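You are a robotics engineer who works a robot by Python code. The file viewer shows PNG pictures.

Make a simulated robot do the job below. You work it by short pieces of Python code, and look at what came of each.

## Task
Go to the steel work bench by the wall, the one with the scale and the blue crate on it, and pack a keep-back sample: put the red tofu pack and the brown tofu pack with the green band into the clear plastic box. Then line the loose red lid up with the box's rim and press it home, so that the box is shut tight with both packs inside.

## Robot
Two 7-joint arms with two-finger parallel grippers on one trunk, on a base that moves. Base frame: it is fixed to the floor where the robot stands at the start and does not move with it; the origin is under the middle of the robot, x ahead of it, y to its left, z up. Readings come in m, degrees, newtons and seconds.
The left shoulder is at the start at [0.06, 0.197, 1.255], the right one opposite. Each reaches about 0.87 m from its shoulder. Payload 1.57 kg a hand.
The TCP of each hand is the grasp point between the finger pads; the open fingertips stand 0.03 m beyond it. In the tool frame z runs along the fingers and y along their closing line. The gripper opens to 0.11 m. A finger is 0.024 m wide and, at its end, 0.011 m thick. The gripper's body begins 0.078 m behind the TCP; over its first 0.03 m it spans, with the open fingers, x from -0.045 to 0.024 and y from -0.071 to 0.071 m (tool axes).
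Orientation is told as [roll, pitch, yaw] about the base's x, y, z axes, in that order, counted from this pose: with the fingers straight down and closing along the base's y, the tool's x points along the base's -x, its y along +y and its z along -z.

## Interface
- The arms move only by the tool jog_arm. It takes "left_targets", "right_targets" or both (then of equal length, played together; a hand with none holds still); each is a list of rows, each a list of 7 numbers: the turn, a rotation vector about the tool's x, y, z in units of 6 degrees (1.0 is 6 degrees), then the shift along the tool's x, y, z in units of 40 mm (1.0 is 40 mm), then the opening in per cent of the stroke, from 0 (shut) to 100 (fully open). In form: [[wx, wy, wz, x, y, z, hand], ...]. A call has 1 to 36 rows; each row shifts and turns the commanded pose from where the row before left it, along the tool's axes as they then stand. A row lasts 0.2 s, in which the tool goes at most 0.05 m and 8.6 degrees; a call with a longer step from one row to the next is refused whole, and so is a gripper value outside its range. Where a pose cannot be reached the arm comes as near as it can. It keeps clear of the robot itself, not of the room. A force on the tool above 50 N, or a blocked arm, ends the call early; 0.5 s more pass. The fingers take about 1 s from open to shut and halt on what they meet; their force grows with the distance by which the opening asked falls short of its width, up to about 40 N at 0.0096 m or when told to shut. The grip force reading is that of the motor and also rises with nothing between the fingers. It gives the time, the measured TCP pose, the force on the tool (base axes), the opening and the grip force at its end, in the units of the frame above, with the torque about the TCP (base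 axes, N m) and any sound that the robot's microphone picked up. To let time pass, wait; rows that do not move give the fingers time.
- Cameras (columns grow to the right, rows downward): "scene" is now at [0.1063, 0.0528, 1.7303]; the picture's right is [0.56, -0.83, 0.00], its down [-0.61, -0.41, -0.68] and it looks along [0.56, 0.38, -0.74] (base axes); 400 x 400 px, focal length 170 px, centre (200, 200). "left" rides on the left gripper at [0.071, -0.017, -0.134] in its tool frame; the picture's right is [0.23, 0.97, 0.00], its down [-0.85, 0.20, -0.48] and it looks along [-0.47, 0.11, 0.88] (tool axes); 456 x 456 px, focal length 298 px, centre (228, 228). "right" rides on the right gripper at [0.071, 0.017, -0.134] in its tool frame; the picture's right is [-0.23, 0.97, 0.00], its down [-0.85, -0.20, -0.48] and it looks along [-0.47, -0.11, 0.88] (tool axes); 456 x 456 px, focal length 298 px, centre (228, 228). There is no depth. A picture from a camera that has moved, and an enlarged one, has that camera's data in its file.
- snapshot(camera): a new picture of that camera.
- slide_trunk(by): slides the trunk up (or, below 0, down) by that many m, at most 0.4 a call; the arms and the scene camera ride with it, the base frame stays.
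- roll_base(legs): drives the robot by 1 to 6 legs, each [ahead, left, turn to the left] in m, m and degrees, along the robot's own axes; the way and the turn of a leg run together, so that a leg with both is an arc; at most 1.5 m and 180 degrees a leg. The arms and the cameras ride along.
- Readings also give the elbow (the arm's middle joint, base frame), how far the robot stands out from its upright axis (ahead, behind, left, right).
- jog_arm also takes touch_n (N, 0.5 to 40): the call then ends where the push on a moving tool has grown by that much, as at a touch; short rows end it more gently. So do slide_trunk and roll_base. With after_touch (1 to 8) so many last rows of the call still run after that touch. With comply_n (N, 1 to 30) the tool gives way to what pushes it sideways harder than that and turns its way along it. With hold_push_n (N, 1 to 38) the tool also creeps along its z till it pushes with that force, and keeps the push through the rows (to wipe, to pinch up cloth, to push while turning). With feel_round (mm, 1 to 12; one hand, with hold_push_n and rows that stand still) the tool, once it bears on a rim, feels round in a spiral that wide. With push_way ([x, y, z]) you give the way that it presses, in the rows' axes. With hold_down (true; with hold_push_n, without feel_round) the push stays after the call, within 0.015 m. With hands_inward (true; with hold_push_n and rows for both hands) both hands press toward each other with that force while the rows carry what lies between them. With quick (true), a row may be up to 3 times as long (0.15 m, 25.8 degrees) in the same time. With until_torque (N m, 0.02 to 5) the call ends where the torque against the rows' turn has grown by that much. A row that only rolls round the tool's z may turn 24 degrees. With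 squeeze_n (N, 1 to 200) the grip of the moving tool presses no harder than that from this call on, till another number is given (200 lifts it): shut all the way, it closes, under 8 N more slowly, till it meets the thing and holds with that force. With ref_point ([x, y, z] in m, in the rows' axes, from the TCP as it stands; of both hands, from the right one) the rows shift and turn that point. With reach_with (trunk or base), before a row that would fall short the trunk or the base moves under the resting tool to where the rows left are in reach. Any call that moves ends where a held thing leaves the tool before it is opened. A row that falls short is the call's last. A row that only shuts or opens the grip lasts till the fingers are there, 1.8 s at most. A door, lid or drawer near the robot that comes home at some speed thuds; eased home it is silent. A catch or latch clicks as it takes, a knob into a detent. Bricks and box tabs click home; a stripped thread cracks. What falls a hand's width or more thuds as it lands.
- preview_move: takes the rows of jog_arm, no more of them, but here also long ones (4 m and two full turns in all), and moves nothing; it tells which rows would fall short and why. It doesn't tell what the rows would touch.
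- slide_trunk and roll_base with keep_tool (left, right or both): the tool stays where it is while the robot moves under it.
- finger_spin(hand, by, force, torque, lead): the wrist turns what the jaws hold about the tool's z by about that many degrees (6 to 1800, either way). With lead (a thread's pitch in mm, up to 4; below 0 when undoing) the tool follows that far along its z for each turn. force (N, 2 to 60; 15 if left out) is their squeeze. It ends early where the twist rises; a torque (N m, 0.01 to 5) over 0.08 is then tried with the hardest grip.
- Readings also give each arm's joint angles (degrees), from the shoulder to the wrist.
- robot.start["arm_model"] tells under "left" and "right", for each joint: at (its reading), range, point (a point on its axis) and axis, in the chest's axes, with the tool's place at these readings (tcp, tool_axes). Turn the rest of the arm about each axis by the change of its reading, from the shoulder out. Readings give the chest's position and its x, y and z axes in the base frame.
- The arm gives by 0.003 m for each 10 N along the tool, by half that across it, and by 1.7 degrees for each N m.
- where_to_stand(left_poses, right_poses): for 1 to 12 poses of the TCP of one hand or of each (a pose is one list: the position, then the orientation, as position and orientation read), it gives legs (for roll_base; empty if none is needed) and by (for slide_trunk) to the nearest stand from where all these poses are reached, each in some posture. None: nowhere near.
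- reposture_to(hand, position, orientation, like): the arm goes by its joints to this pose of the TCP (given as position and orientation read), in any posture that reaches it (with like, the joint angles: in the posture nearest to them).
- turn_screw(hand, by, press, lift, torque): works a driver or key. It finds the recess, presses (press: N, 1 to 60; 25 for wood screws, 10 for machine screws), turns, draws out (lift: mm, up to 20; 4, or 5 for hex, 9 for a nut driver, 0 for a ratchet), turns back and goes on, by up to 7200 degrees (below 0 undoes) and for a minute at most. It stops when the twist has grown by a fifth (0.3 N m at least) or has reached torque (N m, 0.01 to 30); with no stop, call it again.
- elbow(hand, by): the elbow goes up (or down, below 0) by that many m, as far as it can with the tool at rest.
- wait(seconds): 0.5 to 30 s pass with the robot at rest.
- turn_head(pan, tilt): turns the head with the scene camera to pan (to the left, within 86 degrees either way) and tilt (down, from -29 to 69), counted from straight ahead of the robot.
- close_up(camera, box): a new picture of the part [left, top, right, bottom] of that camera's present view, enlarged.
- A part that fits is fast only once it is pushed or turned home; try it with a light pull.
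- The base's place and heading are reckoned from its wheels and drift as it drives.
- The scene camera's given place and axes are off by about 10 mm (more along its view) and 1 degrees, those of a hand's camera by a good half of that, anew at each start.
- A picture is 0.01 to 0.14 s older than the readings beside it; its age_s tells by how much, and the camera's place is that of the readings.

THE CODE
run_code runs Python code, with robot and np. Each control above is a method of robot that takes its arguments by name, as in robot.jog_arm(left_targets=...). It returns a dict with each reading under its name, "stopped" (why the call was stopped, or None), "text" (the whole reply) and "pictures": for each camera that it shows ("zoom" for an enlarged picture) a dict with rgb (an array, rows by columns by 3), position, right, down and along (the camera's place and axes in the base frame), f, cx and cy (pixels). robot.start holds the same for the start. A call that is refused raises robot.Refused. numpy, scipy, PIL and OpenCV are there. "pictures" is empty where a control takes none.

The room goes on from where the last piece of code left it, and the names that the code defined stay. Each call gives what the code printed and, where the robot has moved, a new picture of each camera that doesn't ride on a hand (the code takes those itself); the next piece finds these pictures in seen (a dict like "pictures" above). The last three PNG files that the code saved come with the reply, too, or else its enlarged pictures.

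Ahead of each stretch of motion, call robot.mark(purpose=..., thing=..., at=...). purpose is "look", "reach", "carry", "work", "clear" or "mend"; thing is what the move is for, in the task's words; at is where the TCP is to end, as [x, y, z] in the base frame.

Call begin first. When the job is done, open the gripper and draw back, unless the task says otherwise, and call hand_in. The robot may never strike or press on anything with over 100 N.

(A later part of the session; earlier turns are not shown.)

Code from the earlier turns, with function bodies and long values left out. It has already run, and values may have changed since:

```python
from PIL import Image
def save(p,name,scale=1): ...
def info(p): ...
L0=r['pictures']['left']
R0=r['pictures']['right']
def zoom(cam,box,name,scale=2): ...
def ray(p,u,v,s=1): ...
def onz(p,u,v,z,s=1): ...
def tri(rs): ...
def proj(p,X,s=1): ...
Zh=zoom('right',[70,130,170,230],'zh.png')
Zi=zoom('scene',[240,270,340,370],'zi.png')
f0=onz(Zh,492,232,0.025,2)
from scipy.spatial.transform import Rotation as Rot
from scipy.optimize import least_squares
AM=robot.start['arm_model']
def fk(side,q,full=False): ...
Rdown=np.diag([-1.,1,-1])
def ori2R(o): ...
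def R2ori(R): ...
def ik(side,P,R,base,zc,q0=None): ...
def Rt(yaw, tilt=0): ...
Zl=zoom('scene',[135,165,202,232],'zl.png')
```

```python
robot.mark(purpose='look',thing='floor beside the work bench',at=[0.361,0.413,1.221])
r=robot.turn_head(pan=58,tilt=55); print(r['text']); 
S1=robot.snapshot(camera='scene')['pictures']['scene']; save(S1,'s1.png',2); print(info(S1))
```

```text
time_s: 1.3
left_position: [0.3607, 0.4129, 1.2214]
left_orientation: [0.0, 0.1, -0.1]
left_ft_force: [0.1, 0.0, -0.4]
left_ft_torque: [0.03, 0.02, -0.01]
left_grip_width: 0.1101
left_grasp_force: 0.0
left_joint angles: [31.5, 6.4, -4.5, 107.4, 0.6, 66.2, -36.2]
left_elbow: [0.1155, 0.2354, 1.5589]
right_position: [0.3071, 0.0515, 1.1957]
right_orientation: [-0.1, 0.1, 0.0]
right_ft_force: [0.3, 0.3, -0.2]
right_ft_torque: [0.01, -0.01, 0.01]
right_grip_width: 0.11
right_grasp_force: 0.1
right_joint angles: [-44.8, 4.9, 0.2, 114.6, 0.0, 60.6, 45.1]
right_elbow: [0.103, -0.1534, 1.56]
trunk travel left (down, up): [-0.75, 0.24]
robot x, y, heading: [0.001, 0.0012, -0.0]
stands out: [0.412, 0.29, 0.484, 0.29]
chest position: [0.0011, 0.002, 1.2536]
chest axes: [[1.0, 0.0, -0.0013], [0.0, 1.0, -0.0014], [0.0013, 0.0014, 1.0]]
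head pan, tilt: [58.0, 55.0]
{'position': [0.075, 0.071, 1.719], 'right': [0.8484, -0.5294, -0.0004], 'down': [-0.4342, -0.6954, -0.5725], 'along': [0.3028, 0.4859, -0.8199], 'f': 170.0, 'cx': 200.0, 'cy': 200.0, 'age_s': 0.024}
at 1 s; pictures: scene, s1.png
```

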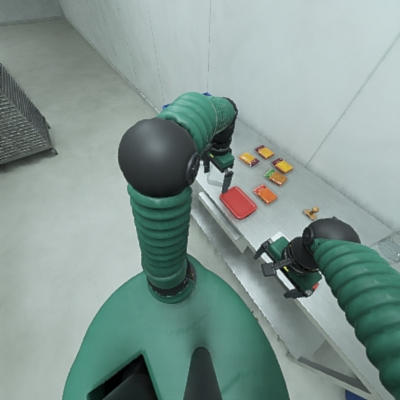

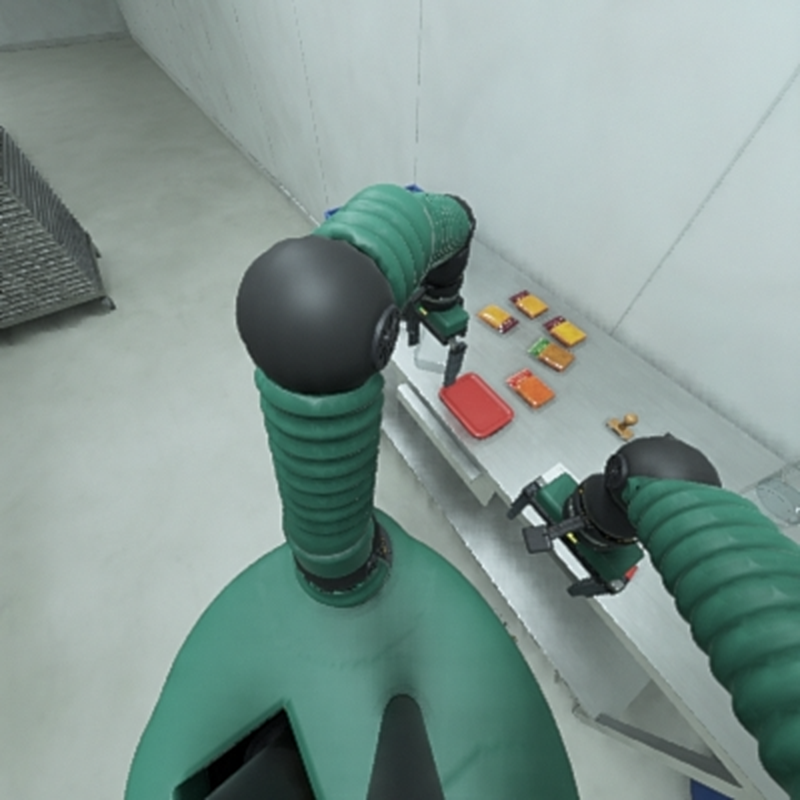

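```python
def show(r,keys=('stopped','time_s','left_position','left_orientation','left_ft_force','left_ft_torque','left_grip_width','left_grasp_force','left_joint angles','right_position','right_orientation','right_ft_force','right_grip_width','robot x, y, heading','chest position')):
    for k in keys: print(k,r.get(k))
    extra=[l for l in r['text'].split('\n') if l.split(':')[0] not in r]
    print(extra)
robot.mark(purpose='reach',thing='red tofu pack (stand at the steel work bench)',at=[0.63,0.49,1.22])
s=0.65
r=robot.roll_base(legs=[[-0.126*s,0.485*s,-48*s]]); show(r); ST1=r
L1=robot.snapshot(camera='left')['pictures']['left']; save(L1,'l1.png',2)
R1=robot.snapshot(camera='right')['pictures']['right']; save(R1,'r1.png',2)
S2=robot.snapshot(camera='scene')['pictures']['scene']; save(S2,'s2.png',2)
```

```text
stopped None
time_s 4.0
left_position [0.5291, 0.4784, 1.2216]
left_orientation [-0.3, 0.2, -31.5]
left_ft_force [0.5, 0.4, 0.9]
left_ft_torque [-0.02, 0.04, -0.01]
left_grip_width 0.1101
left_grasp_force 0.0
left_joint angles [31.5, 6.6, -4.5, 107.3, 0.6, 66.2, -36.2]
right_position [0.2954, 0.198, 1.1957]
right_orientation [-0.2, 0.2, -31.4]
right_ft_force [-0.1, 0.3, -0.1]
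right_grip_width 0.11
robot x, y, heading [0.006, 0.3137, -31.6]
chest position [0.0092, 0.3152, 1.2533]
[]
at 4 s; pictures: scene, l1.png, r1.png, s2.png
```

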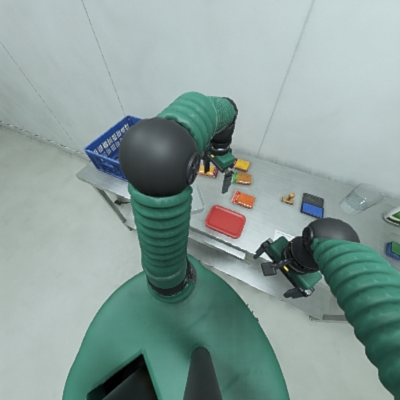

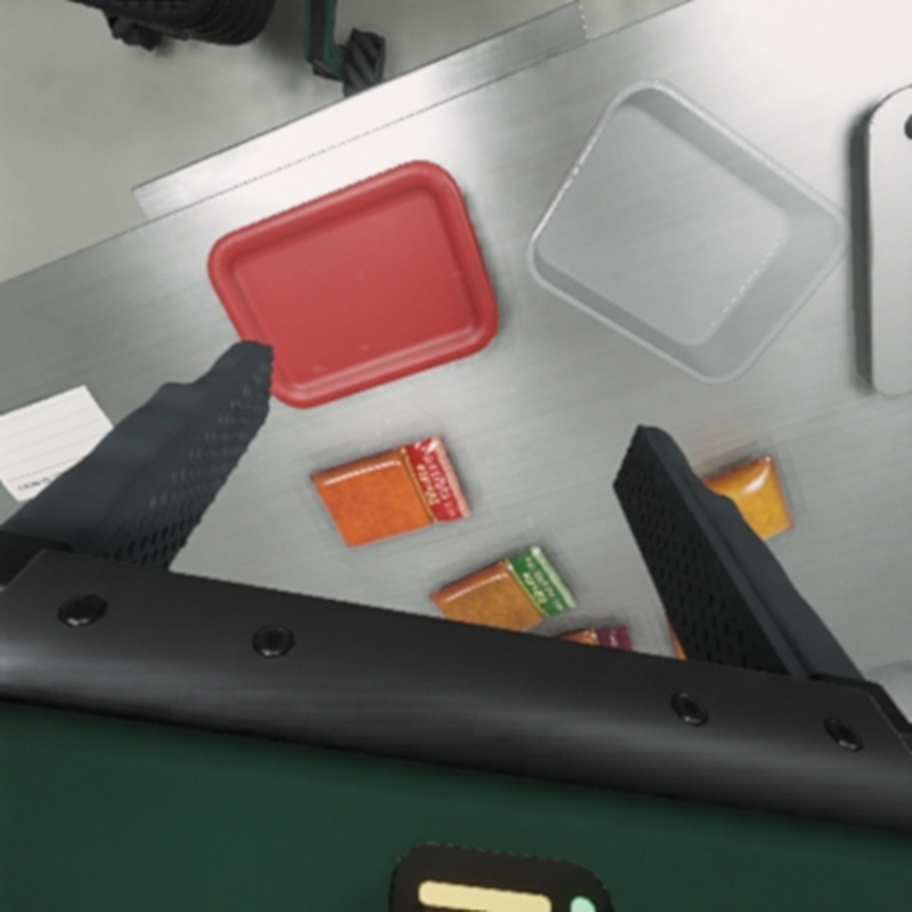

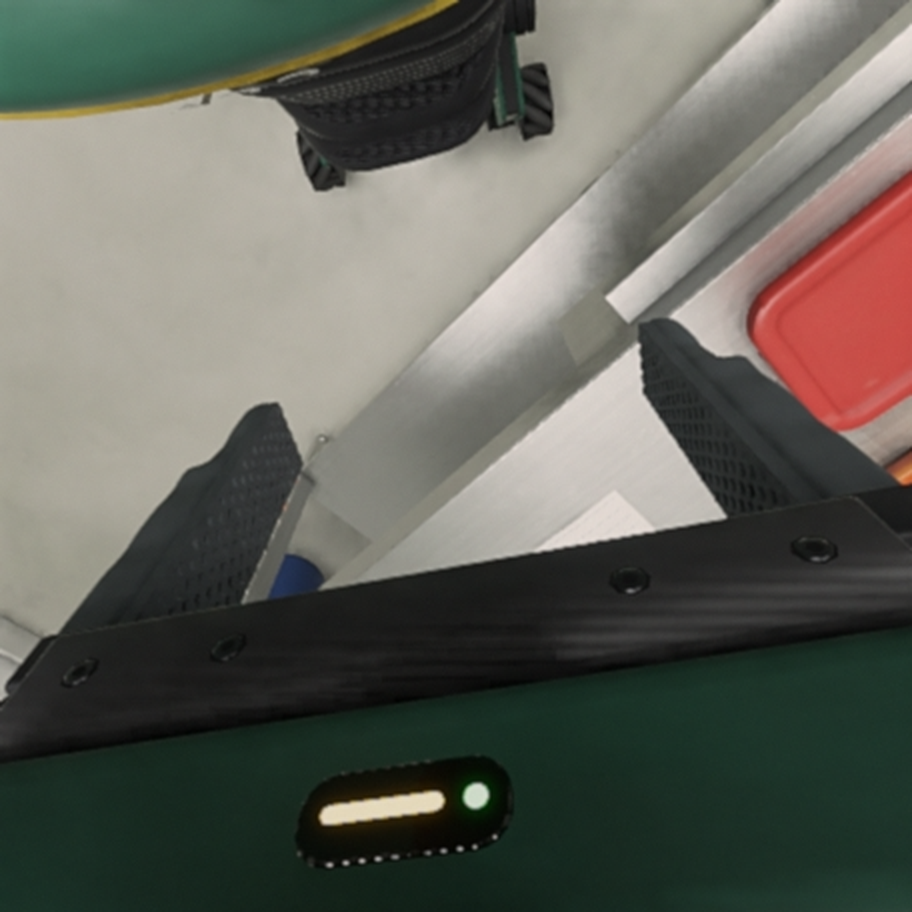

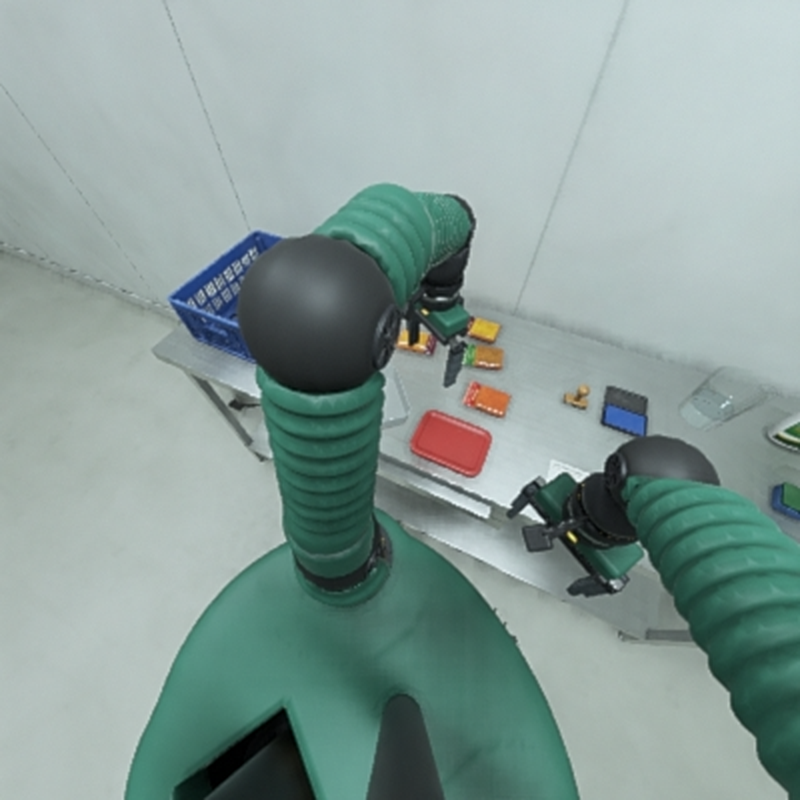

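```python
Z1box=zoom('left',[255,25,435,205],'a.png')
Z1lid=zoom('left',[95,60,260,225],'b.png')
Z1pk=zoom('left',[145,195,305,355],'c.png')
```

```text
at 4 s; pictures: a.png, b.png, c.png
```

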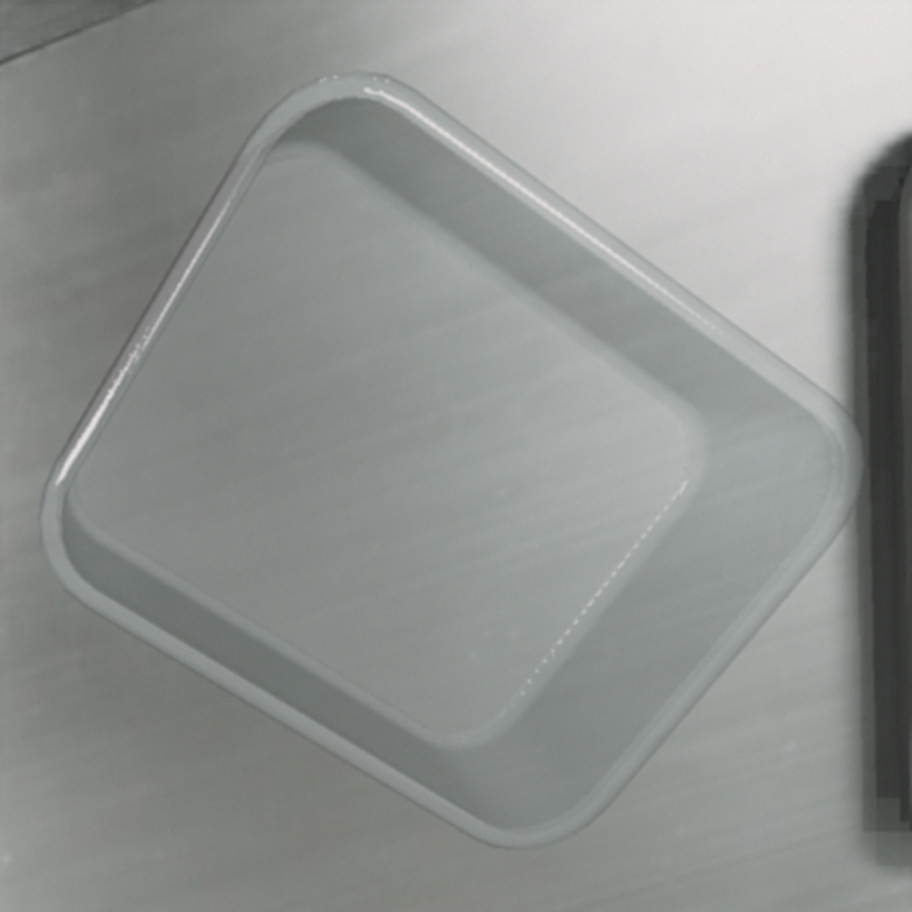

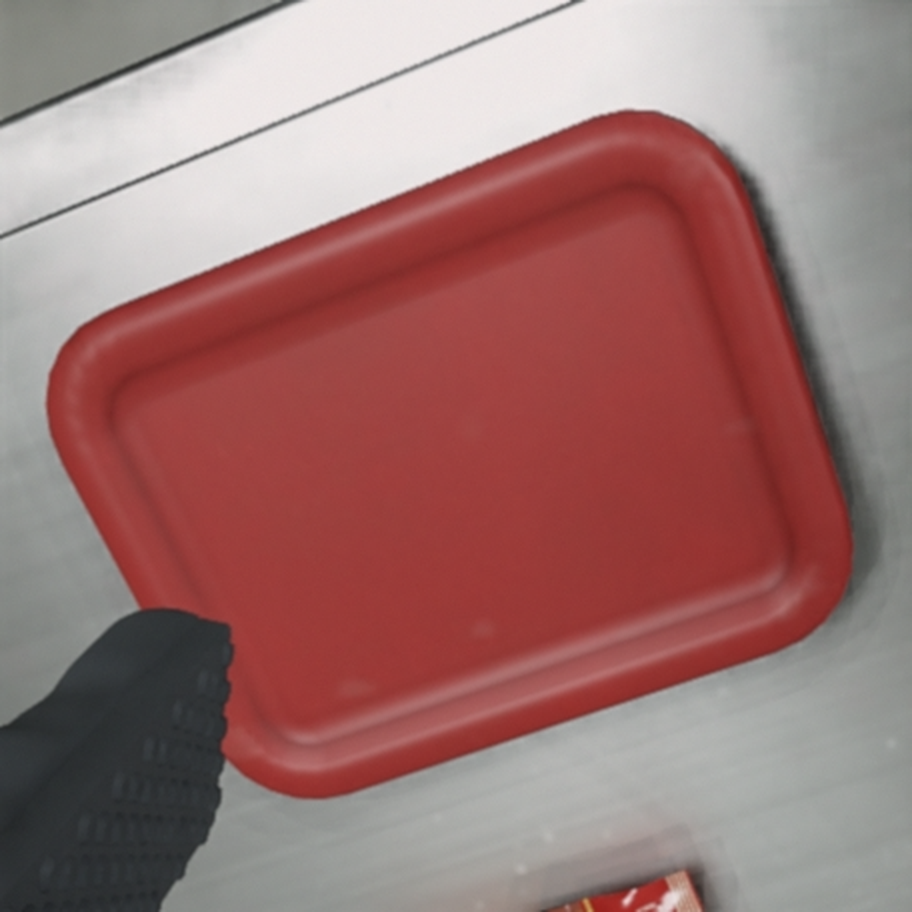

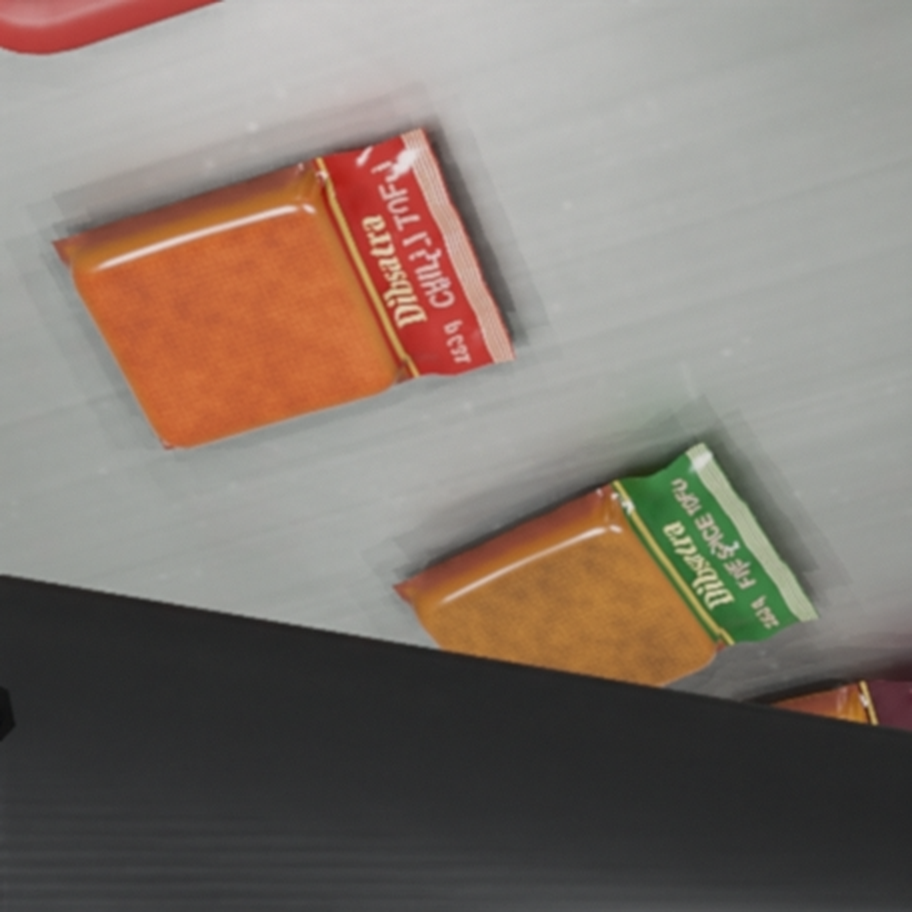

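```python
Z1s=zoom('scene',[188,182,258,252],'a.png')
Z1s2=zoom('scene',[195,150,265,220],'b.png')
Z1r=zoom('right',[336,100,456,220],'c.png')
```

```text
at 4 s; pictures: a.png, b.png, c.png
```

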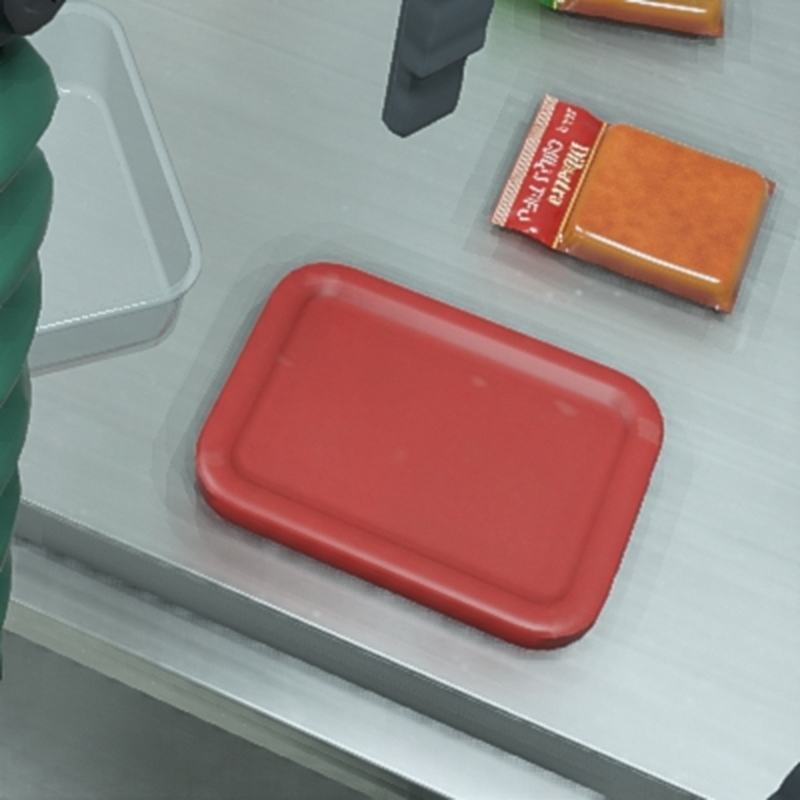

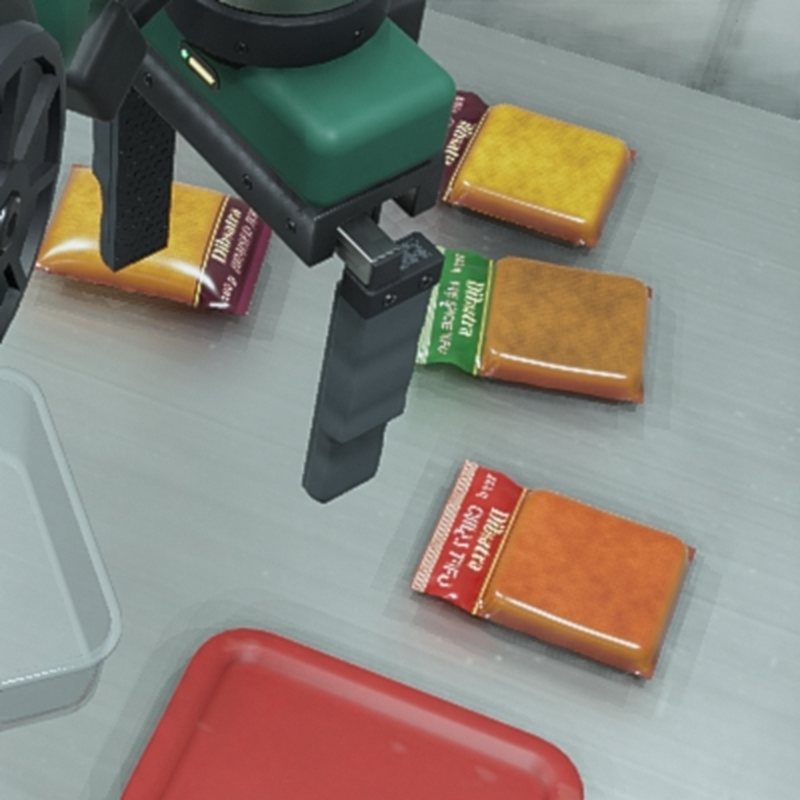

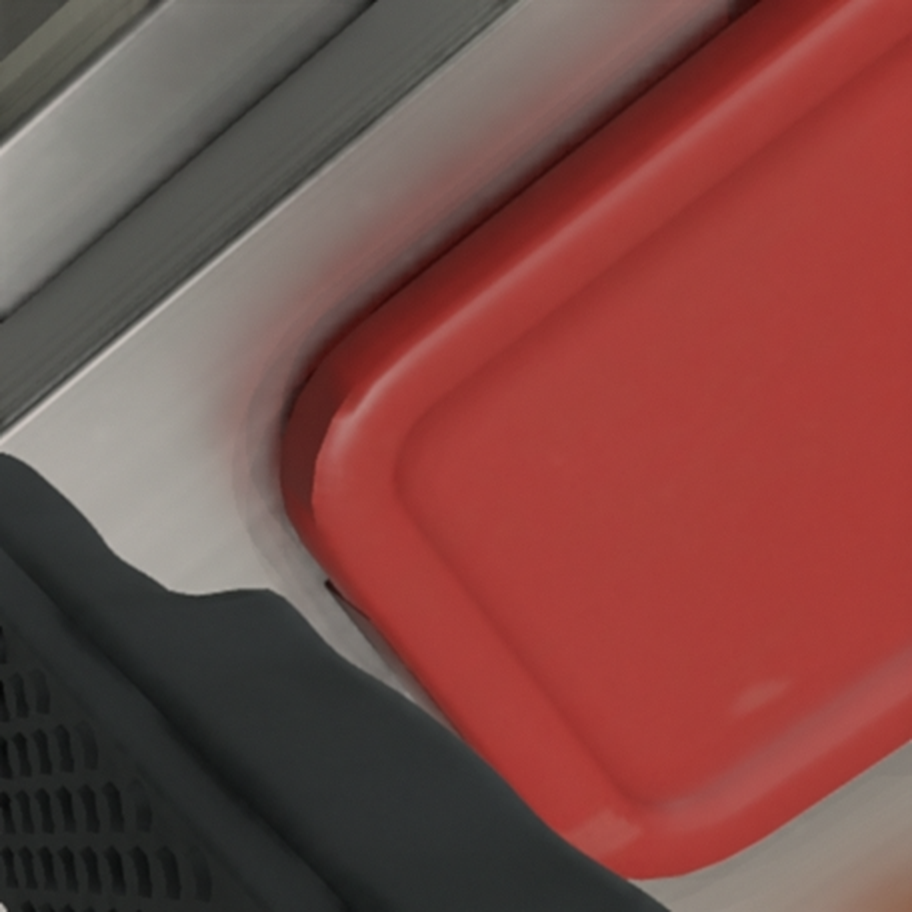

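```python
# registry: picture -> (camera name, stand index)
PIC={}
def reg(name,p,cam,stand): PIC[name]=(p,cam,stand)
for n in ['Za','Zb','Zd','Zl','Zi','Z0','S0','Zf']: reg(n,globals()[n],'scene',0)
reg('S1',S1,'scene',0)
for n in ['Zc','Zk','Zj','L0']: reg(n,globals()[n],'left',0)
for n in ['R0','Ze','Zh']: reg(n,globals()[n],'right',0)
for n in ['Z1box','Z1lid','Z1pk','L1']: reg(n,globals()[n],'left',1)
for n in ['Z1s','Z1s2','S2']: reg(n,globals()[n],'scene',1)
for n in ['Z1r','R1']: reg(n,globals()[n],'right',1)
OBS={
'RP1':[('Za',545,695),('Zk',36,697),('Z1pk',53,241),('Z1s',731,312)],
'RP2':[('Za',348,594),('Zk',446,768),('Z1pk',423,129),('Z1s',492,221)],
'RP3':[('Za',430,495),('Z1pk',514,359),('Z1s',547,96)],
'RP4':[('Za',618,591),('Z1pk',165,447),('Z1s',775,185)],
'GP1':[('Za',604,463),('Z1pk',393,586),('Z1s2',643,402)],
'GP2':[('Za',407,408),('Z1pk',704,444)],
'GP3':[('Za',455,314),('Z1pk',818,617)],
'GP4':[('Za',643,369),('Z1s2',652,287)],
'M1':[('Zb',591,410),('Zk',405,511),('Z1lid',484,629),('Z1s',478,382)],
'M2':[('Zb',659,439),('Zk',251,495),('Z1lid',354,688),('Z1s',566,409),('Z1r',760,695)],
'M3':[('Zb',433,377),('Zk',738,480),('Z1lid',738,427),('Z1s',285,361)],
'M4':[('Zb',505,462),('Zk',510,358),('Z1lid',471,428),('Z1s',398,456)],
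'B1':[('Zk',287,680),('Z1pk',252,126),('Z1s',606,294)],
'B2':[('Zk',226,684),('Z1pk',209,163)],
'B3':[('Zk',689,741),('Z1pk',566,28),('Z1s',347,208)],
'H1':[('Zl',222,710),('Zc',782,111)],
'H2':[('Zl',185,750),('Zc',802,52)],
'H3':[('L0',254,258),('R0',727,305),('L1',132,189),('R1',606,296)],
'H4':[('L0',253,298),('R0',729,338),('R1',629,323)],
'P1':[('L0',111,390),('R0',640,485),('L1',84,386),('R1',615,490)],
'SH':[('Zh',299,353),('Zi',491,662)],
'D1':[('Zd',458,686),('Ze',476,480),('Z1r',325,583)],
}
# stand-fixed known points (fingertip inner-edge middles)
def toolpt(st,side,p): return np.array(st[side+'_position'])+ori2R(st[side+'_orientation'])@np.array(p)
st0=robot.start
for nm,P,side in [('L0',L0,'left'),('R0',R0,'right')]:
    print(nm,[proj(P,toolpt(st0,side,[x,y,0.03]),2).round() for y in(-0.055,0.055) for x in (0.012,-0.012)])
print('Zl',[proj(Zl,toolpt(st0,'left',[x,y,0.03]),2).round() for y in(-0.066,-0.055,0.055) for x in (0.012,-0.012)])
CAMS=['scene','left','right']
def camcorr(p,c,so):
    # c: 6 (rotvec rad, shift m) in camera axes; so: stand offset (dx,dy,dyaw about (0.55,0.45))
    A=np.array([p['right'],p['down'],p['along']],float).T
    U,_,Vt=np.linalg.svd(A); A=U@Vt
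    pos=np.array(p['position'])+A@c[3:]; A=A@Rot.from_rotvec(c[:3]).as_matrix()
    Rz=Rot.from_euler('z',so[2]).as_matrix(); c0=np.array([0.3,0.4,0])
    pos=Rz@(pos-c0)+c0+np.array([so[0],so[1],0]); A=Rz@A
    q=dict(p); q.update(position=pos,right=A[:,0],down=A[:,1],along=A[:,2]); return q
KNOWN=[]  # (pic, u, v, X(in that stand's frame), sigma m)
ZP={}     # point -> (z, sigma)
def bundle(ref,nst,verbose=True):
    names=list(OBS); X0=[tri([ray(PIC[n][0],u,v,2) for n,u,v in OBS[k]])[0] for k in names]
    x0=np.r_[np.zeros(18),np.zeros(3*nst),np.ravel(X0)]
    def unpack(x):
        C={c:x[6*i:6*i+6] for i,c in enumerate(CAMS)}; SO=x[18:18+3*nst].reshape(-1,3); X=x[18+3*nst:].reshape(-1,3)
        return C,SO,X
    def res(x,det=False):
        C,SO,X=unpack(x); out=[]; D=[]
        Q={n:camcorr(p,C[c],SO[s]) for n,(p,c,s) in PIC.items()}
        for k,Xk in zip(names,X):
            for n,u,v in OBS[k]:
                e=proj(Q[n],Xk,2)-[u,v]; sg=np.hypot(1.5,Q[n]['f']*2*0.0008); out+=list(e/sg); D.append((k,n,e.round(1)))
            if k in ZP: out.append((Xk[2]-ZP[k][0])/ZP[k][1])
        for n,u,v,Xw,sg in KNOWN:
            p,c,s=PIC[n]; q=camcorr(p,C[c],np.zeros(3)); e=proj(q,Xw,2)-[u,v]
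            d=np.linalg.norm(Xw-q['position']); out+=list(e/(2*q['f']*sg/d)); D.append(('known',n,e.round(1)))
        for c in CAMS:
            k=1.0 if c=='scene' else 0.55
            out+=list(C[c][:3]/(np.radians(0.7)*k))+list(C[c][3:]/(np.array([0.007,0.007,0.012])*k))
        for s in range(nst): out+=list(SO[s]/(np.array([0.008,0.008,0.01]) if s!=ref else 1e-5))
        return D if det else np.array(out)
    s=least_squares(res,x0,loss='soft_l1',x_scale=0.01)
    C,SO,X=unpack(s.x); cov=np.linalg.pinv(s.jac.T@s.jac); sd=np.sqrt(np.diag(cov))[18+3*nst:].reshape(-1,3)
    if verbose:
        print('cost',s.cost); 
        for c in CAMS: print(c,np.degrees(C[c][:3]).round(2),(C[c][3:]*1000).round(1))
        print(SO)
        for k,Xk,sk in zip(names,X,sd): print(k,Xk,(sk*1000).round(1))
        print([d for d in res(s.x,True) if np.abs(d[2]).max()>4])
    return C,SO,dict(zip(names,X))
C,SO,PT=bundle(1,2)
```

```text
L0 [array([274., 330.]), array([267., 406.]), array([641., 411.]), array([614., 478.])]
R0 [array([267., 407.]), array([295., 474.]), array([635., 324.]), array([642., 401.])]
Zl [array([439., 717.]), array([488., 665.]), array([413., 700.]), array([462., 650.]), array([168., 549.]), array([219., 504.])]
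cost 62.44258277513749
scene [-0.81  0.    0.47] [ 3.8  1.6 14.3]
left [-0.03 -0.12  0.18] [ 1.3 -1.6 -4.5]
right [-0.35  0.01 -0.26] [-0.   2.8  0.4]
[[ 0.0012 -0.0067 -0.0076]
 [-0.      0.      0.    ]]
RP1 [0.6688 0.295  0.906 ] [6.5 3.1 8.3]
RP2 [0.6679 0.4163 0.9073] [6.5 3.5 8.2]
RP3 [0.7534 0.4174 0.9084] [7.6 3.8 8.7]
RP4 [0.7519 0.2966 0.9058] [7.5 3.5 8.6]
GP1 [0.8318 0.3479 0.9063] [8.6 3.9 8.9]
GP2 [0.8066 0.466  0.9065] [8.5 4.3 9.2]
GP3 [0.8919 0.4846 0.9066] [9.9 4.8 9.7]
GP4 [0.9167 0.3669 0.9023] [10.8  4.5 10.6]
M1 [0.5745 0.3899 0.9172] [5.5 3.1 7.9]
M2 [0.5787 0.3486 0.9172] [5.5 2.9 7.8]
M3 [0.5446 0.4743 0.9192] [5.2 3.4 7.8]
M4 [0.5225 0.4085 0.9181] [5.  3.  7.8]
B1 [0.6571 0.3643 0.8926] [6.5 3.3 8.6]
B2 [0.6654 0.3465 0.8898] [6.6 3.3 8.7]
B3 [0.6185 0.4754 0.9428] [ 7.2  3.8 11.2]
H1 [0.4405 0.6111 0.8419] [ 5.6  6.8 12.9]
H2 [0.4113 0.6083 0.8446] [ 5.1  6.6 12.4]
H3 [0.4145 0.2466 0.844 ] [4.1 2.6 9.1]
H4 [0.4459 0.2474 0.8444] [4.5 2.7 9.3]
P1 [0.5353 0.151  0.8969] [5.4 3.3 8.8]
SH [ 0.4873 -0.5279  0.1477] [16.3 30.1 71.8]
D1 [0.5128 0.3028 0.8959] [4.9 2.8 8.4]
[('B1', 'Z1s', array([-26.5,  -1.2])), ('B3', 'Zk', array([-8. , 10.4])), ('B3', 'Z1pk', array([  3.4, -62.1]))]
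at 4 s; pictures: none, as the robot has not moved
```

```python
import cv2
del OBS['B3']; OBS['B1']=OBS['B1'][:2]; del OBS['SH']
ZP.update(P1=(0.900,0.002),D1=(0.900,0.003))
KNOWN[:]=[('L0',271,347,toolpt(st0,'left',[0.009,-0.055,0.03]),0.003),('L0',640,427,toolpt(st0,'left',[0.009,0.055,0.03]),0.003)]
KNOWN[:]=[]
C,SO,PT=bundle(1,2)
def Q(n): p,c,s=PIC[n]; return camcorr(p,C[c],SO[s])
def rrect(cx,cy,th,L,W,r,z,n=10,tilt=(0,0)):
    pts=[]
    for k,(sx,sy) in enumerate([(1,1),(-1,1),(-1,-1),(1,-1)]):
        for a in np.linspace(0,np.pi/2,n)+k*np.pi/2:
            pts.append([sx*(L/2-r)+r*np.cos(a),sy*(W/2-r)+r*np.sin(a)])
    pts=np.array(pts); c,s=np.cos(np.radians(th)),np.sin(np.radians(th))
    return np.c_[cx+c*pts[:,0]-s*pts[:,1],cy+s*pts[:,0]+c*pts[:,1],z+tilt[0]*pts[:,0]+tilt[1]*pts[:,1]]
def projN(p,X,s=2):
    d=X-np.array(p['position']); z=d@np.array(p['along'])
    return np.c_[p['cx']+p['f']*(d@np.array(p['right']))/z,p['cy']+p['f']*(d@np.array(p['down']))/z]*s
def sdist(poly,P):
    a=poly; b=np.roll(poly,-1,0); ab=b-a
    t=np.clip(np.einsum('pkj,kj->pk',P[:,None]-a,ab)/np.maximum((ab**2).sum(1),1e-12),0,1)
    d=np.linalg.norm(P[:,None]-a-t[...,None]*ab,axis=2); k=d.argmin(1); i=np.arange(len(P))
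    cr=ab[k,0]*(P-a[k])[:,1]-ab[k,1]*(P-a[k])[:,0]
    area=np.sum(a[:,0]*b[:,1]-a[:,1]*b[:,0])
    return d[i,k]*-np.sign(cr)*np.sign(area)
from scipy.spatial import ConvexHull
def hull(P): return P[ConvexHull(P).vertices]
def big(p,s=2): return np.array(Image.fromarray(np.asarray(p['rgb']).astype('uint8')).resize((p['rgb'].shape[1]*s,p['rgb'].shape[0]*s),Image.LANCZOS))
def lid_edge(p,step=12):
    im=big(p).astype(float); R_,G_,B_=im[...,0],im[...,1],im[...,2]
    m=(((R_-G_)/(R_+G_+1)>0.27)&(np.abs(G_-B_)<22)&(R_>55)).astype('uint8')
    m=cv2.morphologyEx(m,cv2.MORPH_OPEN,np.ones((5,5),'uint8'))
    cs,_=cv2.findContours(m,cv2.RETR_EXTERNAL,cv2.CHAIN_APPROX_NONE); c=max(cs,key=cv2.contourArea)[:,0,:].astype(float)
    h=hull(c); d=sdist(h,c); c=c[np.abs(d)<2]
    c=c[(c[:,0]>3)&(c[:,1]>3)&(c[:,0]<m.shape[1]-4)&(c[:,1]<m.shape[0]-4)]
    return c[::step]+0.5
LE={n:lid_edge(PIC[n][0]) for n in ['Zk','Z1lid','Zb','Z1s','Z1r']}
def lidmodel(x):
    cx,cy,th,L,W,r,z0,z1,t0,t1=x
    return np.vstack([rrect(cx,cy,th,L,W,r,z0,tilt=(t0,t1)),rrect(cx,cy,th,L,W,r,z1-0.003,tilt=(t0,t1)),rrect(cx,cy,th,L-0.006,W-0.006,r-0.003,z1,tilt=(t0,t1))])
def lres(x):
    M=lidmodel(x); out=[]
    for n,P in LE.items():
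        q=Q(n); d=np.linalg.norm(q['position']-[x[0],x[1],x[6]]); out+=list(sdist(hull(projN(q,M)),P)/(2*q['f'])*d*1000)
    return np.array(out)
s=least_squares(lres,[0.545,0.405,89,0.19,0.14,0.025,0.91,0.925,0,0],loss='soft_l1',f_scale=0.5,x_scale=[.01,.01,1,.01,.01,.01,.01,.01,.05,.05]); LID=s.x; print('lid',LID,np.median(np.abs(s.fun)))
BE={'Z1box':[(352,72),(300,90),(250,142),(200,228),(130,345),(60,460),(41,520),(52,570),(90,610),(250,706),(400,795),(470,835),(525,849),(590,824),(680,728),(780,610),(850,520),(862,465),(845,412),(800,372),(650,262),(500,155),(400,85)],
 'Zj':[(148,425),(160,380),(190,350),(300,298),(380,262),(160,470),(250,622),(330,745),(385,828),(500,846),(610,801)],
 'Zl':[(202,500),(205,420),(215,540),(250,550),(350,538),(477,490),(470,380),(465,300),(450,272),(425,264)],
 'Z1s':[(85,2),(118,25),(160,148),(198,245),(201,270),(185,295),(150,308),(60,330)]}
def bres(x):
    M=rrect(*x); out=[]
    for n,P in BE.items():
        q=Q(n); d=np.linalg.norm(q['position']-[x[0],x[1],x[6]]); out+=list(sdist(projN(q,M),np.array(P,float))/(2*q['f'])*d*1000)
    return np.array(out)
s=least_squares(bres,[0.58,0.62,41,0.18,0.13,0.02,0.96],loss='soft_l1',f_scale=0.7,x_scale=[.01,.01,1,.01,.01,.01,.01]); BOX=s.x; print('box',BOX,s.fun.round(1))
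BB=[(330,155),(500,275),(670,395),(697,450),(684,487),(600,595),(523,692),(460,742),(400,718),(250,628),(110,543),(76,500)]
s=least_squares(lambda x:sdist(projN(Q('Z1box'),rrect(*x,0.902)),np.array(BB,float)),[0.58,0.62,41,0.16,0.11,0.015]); print('box floor',s.x,s.fun.round(1))
def overlay(n,rings,name,q=None):
    q=q or Q(n); im=big(q).copy()
    for M in rings: cv2.polylines(im,[(projN(q,M)*8).astype('int32')],True,(0,255,0),1,cv2.LINE_AA,3)
    Image.fromarray(im).save(name)
M=lidmodel(LID); overlay('Zd',[M[:40],M[80:]],'a.png'); overlay('Z1r',[M[:40],M[80:]],'b.png'); overlay('Zj',[rrect(*BOX),rrect(*s.x,0.902)],'c.png')
```

```text
cost 11.170441943328685
scene [-0.83  0.07  0.4 ] [ 2.4  1.4 14.6]
left [-0.05 -0.2   0.15] [ 1.  -2.3 -5.6]
right [-0.21  0.04 -0.24] [ 0.   3.8 -0.5]
[[ 0.0012 -0.0061 -0.005 ]
 [-0.      0.      0.    ]]
RP1 [0.6664 0.2956 0.9096] [4.5 3.3 2.8]
RP2 [0.6654 0.4162 0.9107] [4.5 3.5 3.1]
RP3 [0.7501 0.4172 0.9124] [5.2 3.9 3.9]
RP4 [0.7489 0.2971 0.9096] [5.1 3.6 3.4]
GP1 [0.828  0.3482 0.9105] [5.9 4.  4.1]
GP2 [0.8026 0.4655 0.9109] [5.9 4.2 4.7]
GP3 [0.8867 0.484  0.9115] [7.  4.6 5.5]
GP4 [0.9113 0.3669 0.9078] [8.2 4.6 7. ]
M1 [0.5727 0.3898 0.9202] [3.9 3.1 2.8]
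M2 [0.5769 0.3487 0.9202] [3.9 3.  2.4]
M3 [0.543  0.4739 0.9217] [3.9 3.3 3.1]
M4 [0.521  0.4083 0.9208] [3.7 3.  2.9]
B1 [0.6539 0.365  0.8976] [4.5 3.4 3.3]
B2 [0.6628 0.3468 0.8937] [4.7 3.4 3.6]
H1 [0.4389 0.6099 0.8443] [ 4.8  6.7 10.3]
H2 [0.4099 0.607  0.847 ] [4.3 6.5 9.9]
H3 [0.4135 0.247  0.8476] [3.2 2.7 3. ]
H4 [0.4448 0.2479 0.848 ] [3.6 2.7 3.7]
P1 [0.5337 0.152  0.9002] [3.7 2.8 1.8]
D1 [0.5113 0.303  0.8993] [3.4 2.9 2.2]
[]
lid [ 0.5348  0.399  90.6529  0.1894  0.139   0.0296  0.906   0.9253 -0.0021
  0.0101] 0.2577377621893629
box [ 0.5692  0.6226 42.1711  0.1855  0.1339  0.0267  0.9545] [ 0.5  0.  -0.5 -0.7 -0.5  0.1  0.1  0.  -0.2  0.2  0.3 -0.1 -0.3 -0.6
  0.4  0.5  0.4 -0.4 -0.6  0.3  0.5 -0.  -0.3  0.   0.3 -0.2 -0.5 -0.6
  0.7  1.4  0.4  0.4  1.   0.  -0.3  0.2 -0.2  0.2 -0.1  0.  -0.4 -0.2
 -0.3  0.  -1.1 -1.  -2.4 -1.1  0.7  1.6  1.   0.9]
box floor [ 0.5679  0.6221 42.068   0.1555  0.1103  0.0176] [ 0.4 -0.1  0.2 -1.2  0.1  0.4 -0.2  1.3 -1.1  0.   0.2 -0.1]
at 4 s; pictures: a.png, b.png, c.png
```

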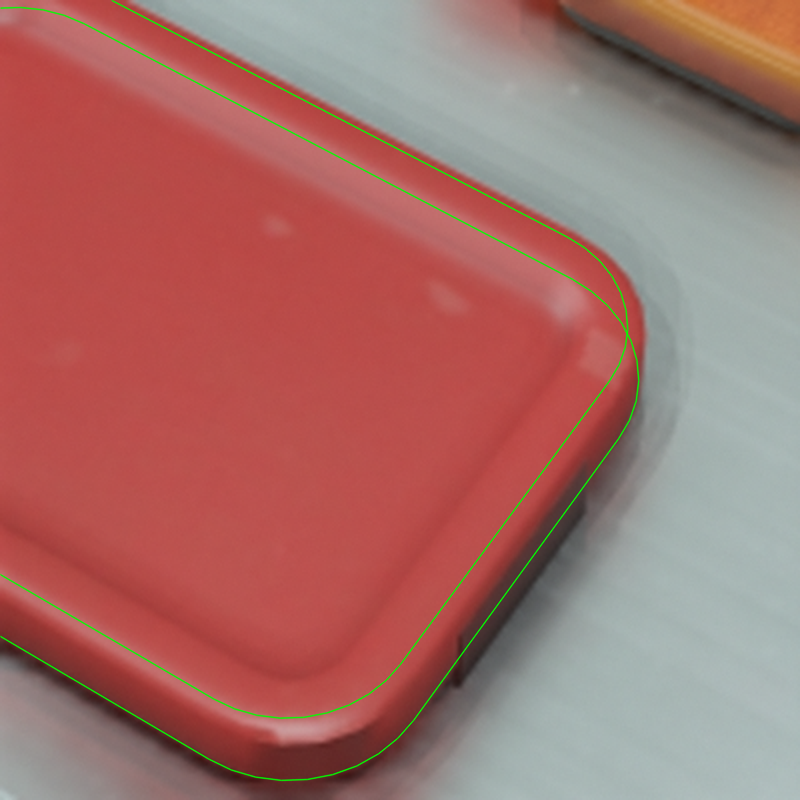

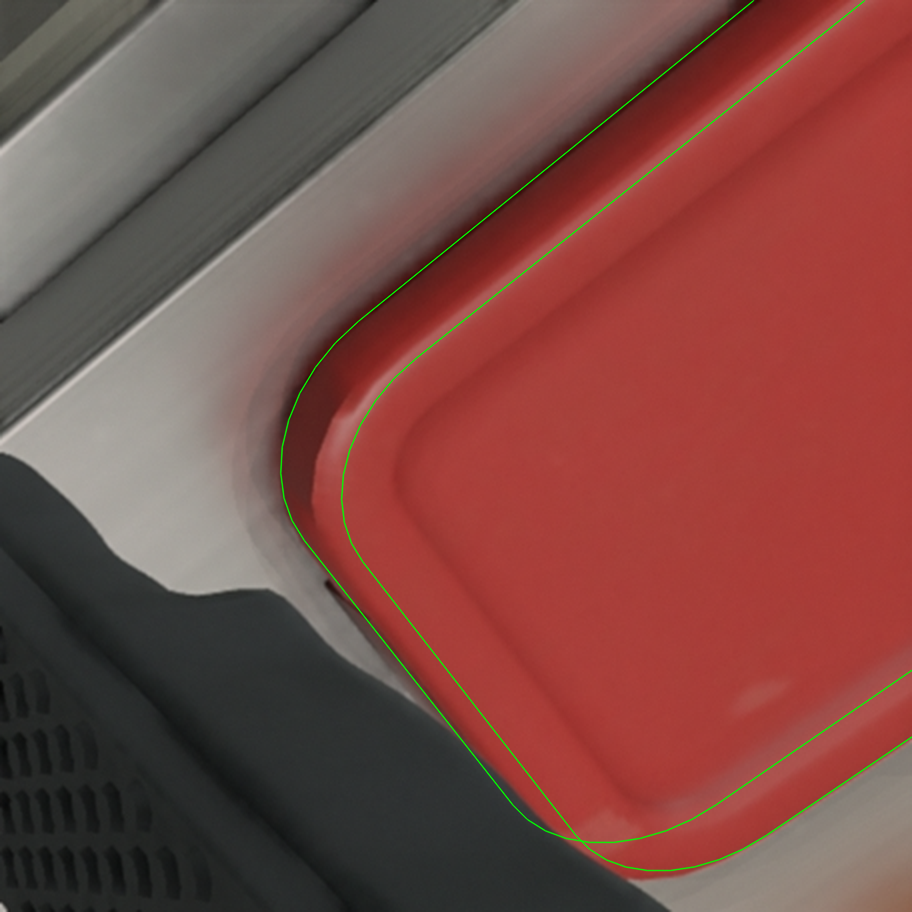

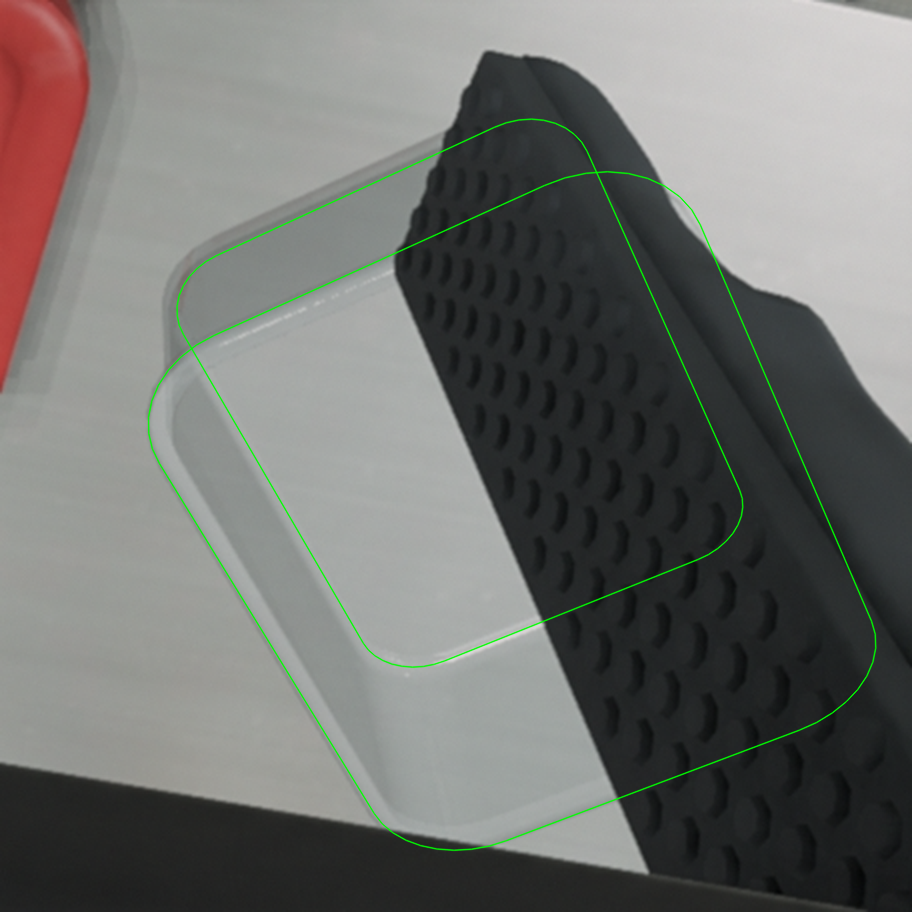

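```python
def arc(cur,tgt):
    dth=tgt[2]-cur[2]; d=np.array(tgt[:2])-np.array(cur[:2]); a=np.radians(-cur[2]-dth/2)
    v=np.array([[np.cos(a),-np.sin(a)],[np.sin(a),np.cos(a)]])@d/np.sinc(np.radians(dth/2)/np.pi)
    return [float(v[0]),float(v[1]),float(dth)]
leg=arc(ST1['robot x, y, heading'],(0.088,0.458,-48)); print(leg)
robot.mark(purpose='reach',thing='red tofu pack (stand at the steel work bench)',at=[0.636,0.466,1.22])
r=robot.roll_base(legs=[leg]); show(r); ST2=r
L2=robot.snapshot(camera='left')['pictures']['left']; save(L2,'l1.png',2)
R2=robot.snapshot(camera='right')['pictures']['right']; save(R2,'r1.png',2)
S3=robot.snapshot(camera='scene')['pictures']['scene']; save(S3,'s2.png',2)
```

```text
[-0.029469077667051025, 0.16391128652149886, -16.4]
stopped None
time_s 6.1
left_position [0.6394, 0.469, 1.22]
left_orientation [-0.3, 0.2, -48.0]
left_ft_force [-0.3, 0.1, -0.3]
left_ft_torque [0.01, -0.03, -0.01]
left_grip_width 0.1101
left_grasp_force 0.0
left_joint angles [31.6, 6.7, -4.6, 107.2, 0.6, 66.2, -36.3]
right_position [0.3339, 0.2666, 1.1956]
right_orientation [-0.3, 0.1, -48.0]
right_ft_force [0.4, -0.1, -0.5]
right_grip_width 0.11
robot x, y, heading [0.0865, 0.4614, -47.8]
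chest position [0.092, 0.4592, 1.2535]
[]
at 6 s; pictures: scene, l1.png, r1.png, s2.png
```

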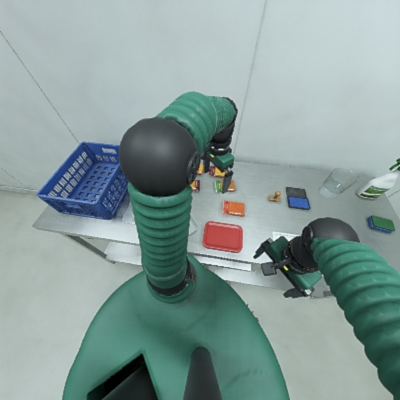

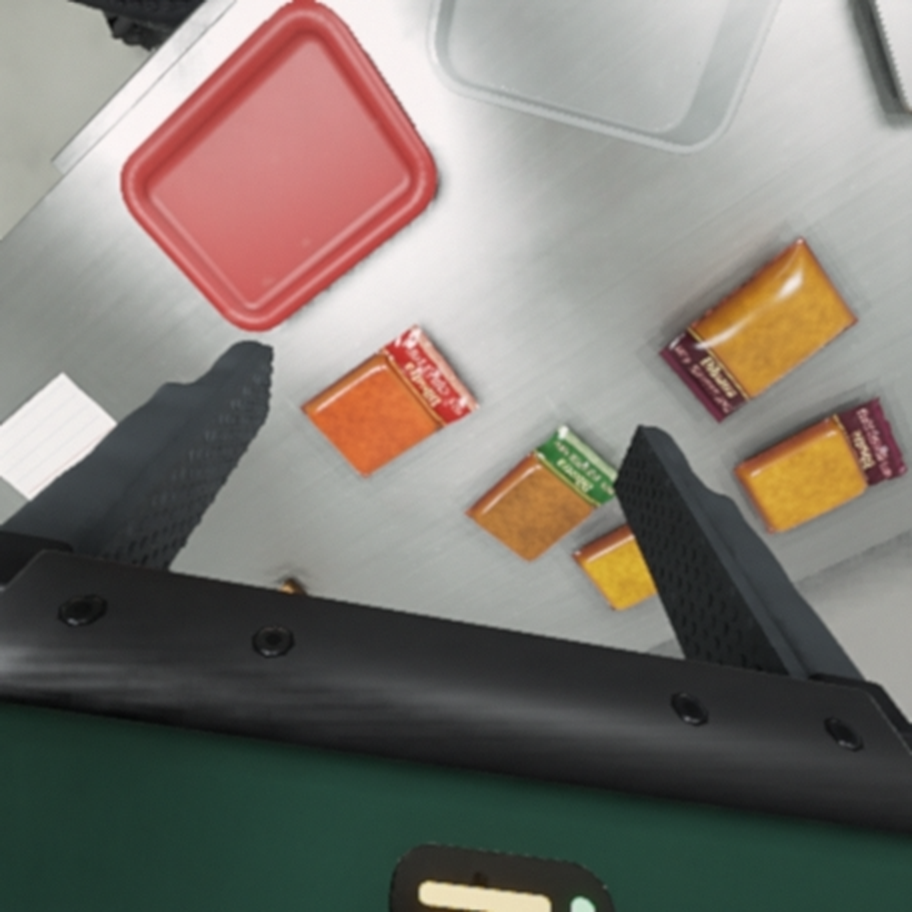

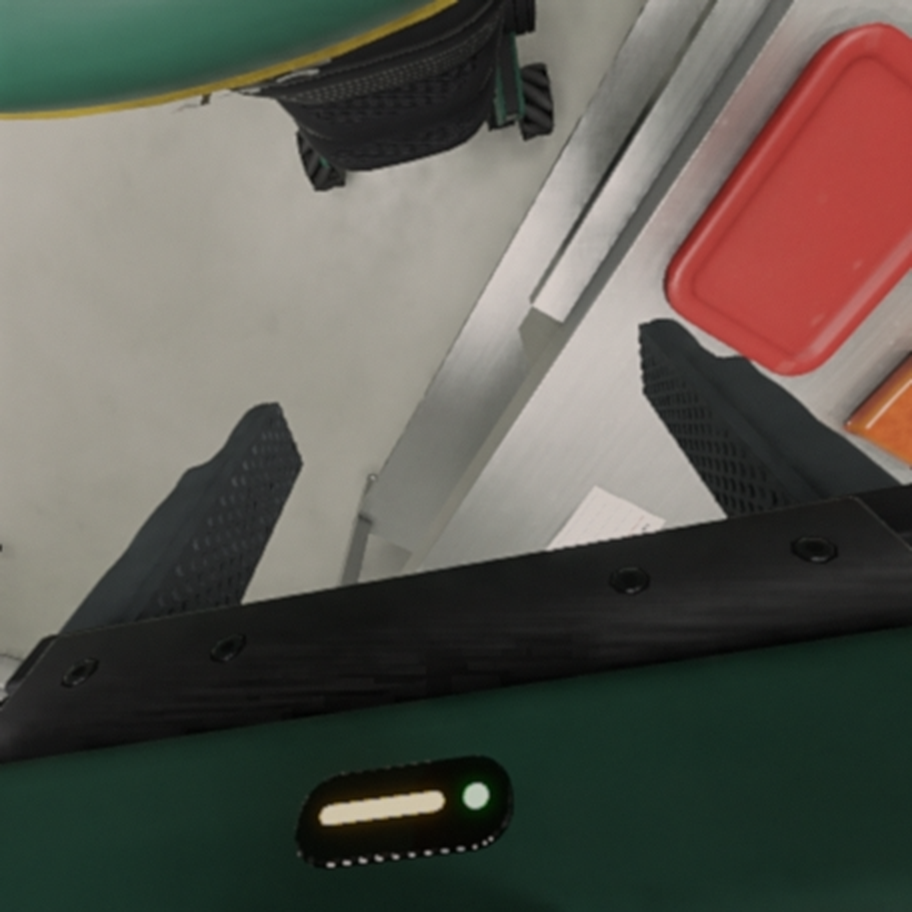

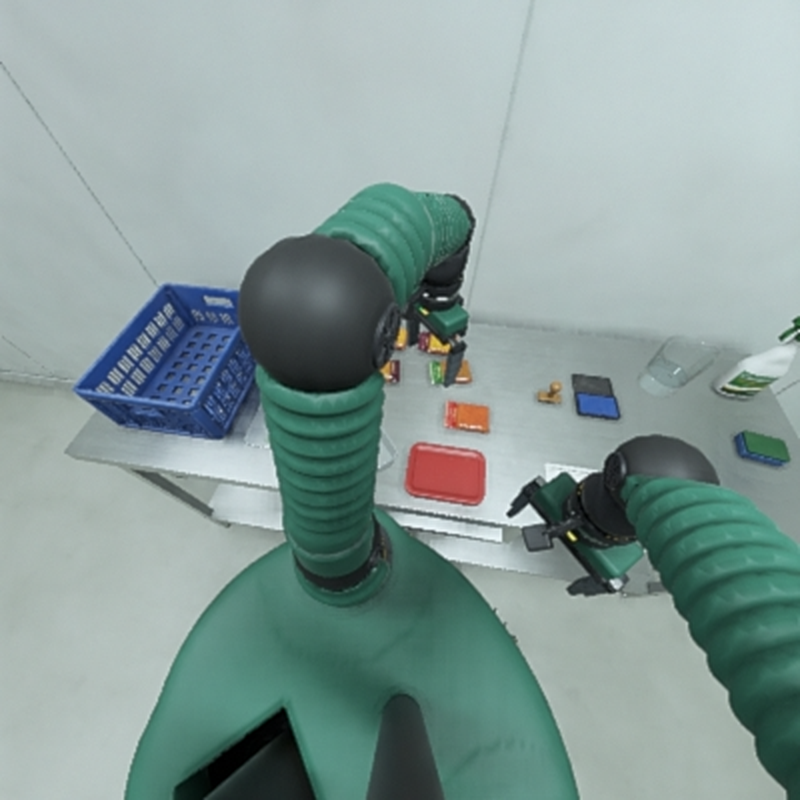

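```python
Z2pk=zoom('left',[140,140,330,330],'a.png')
Z2lid=zoom('left',[52,0,227,175],'b.png')
Z2box=zoom('left',[205,0,400,195],'c.png')
```

```text
at 6 s; pictures: a.png, b.png, c.png
```

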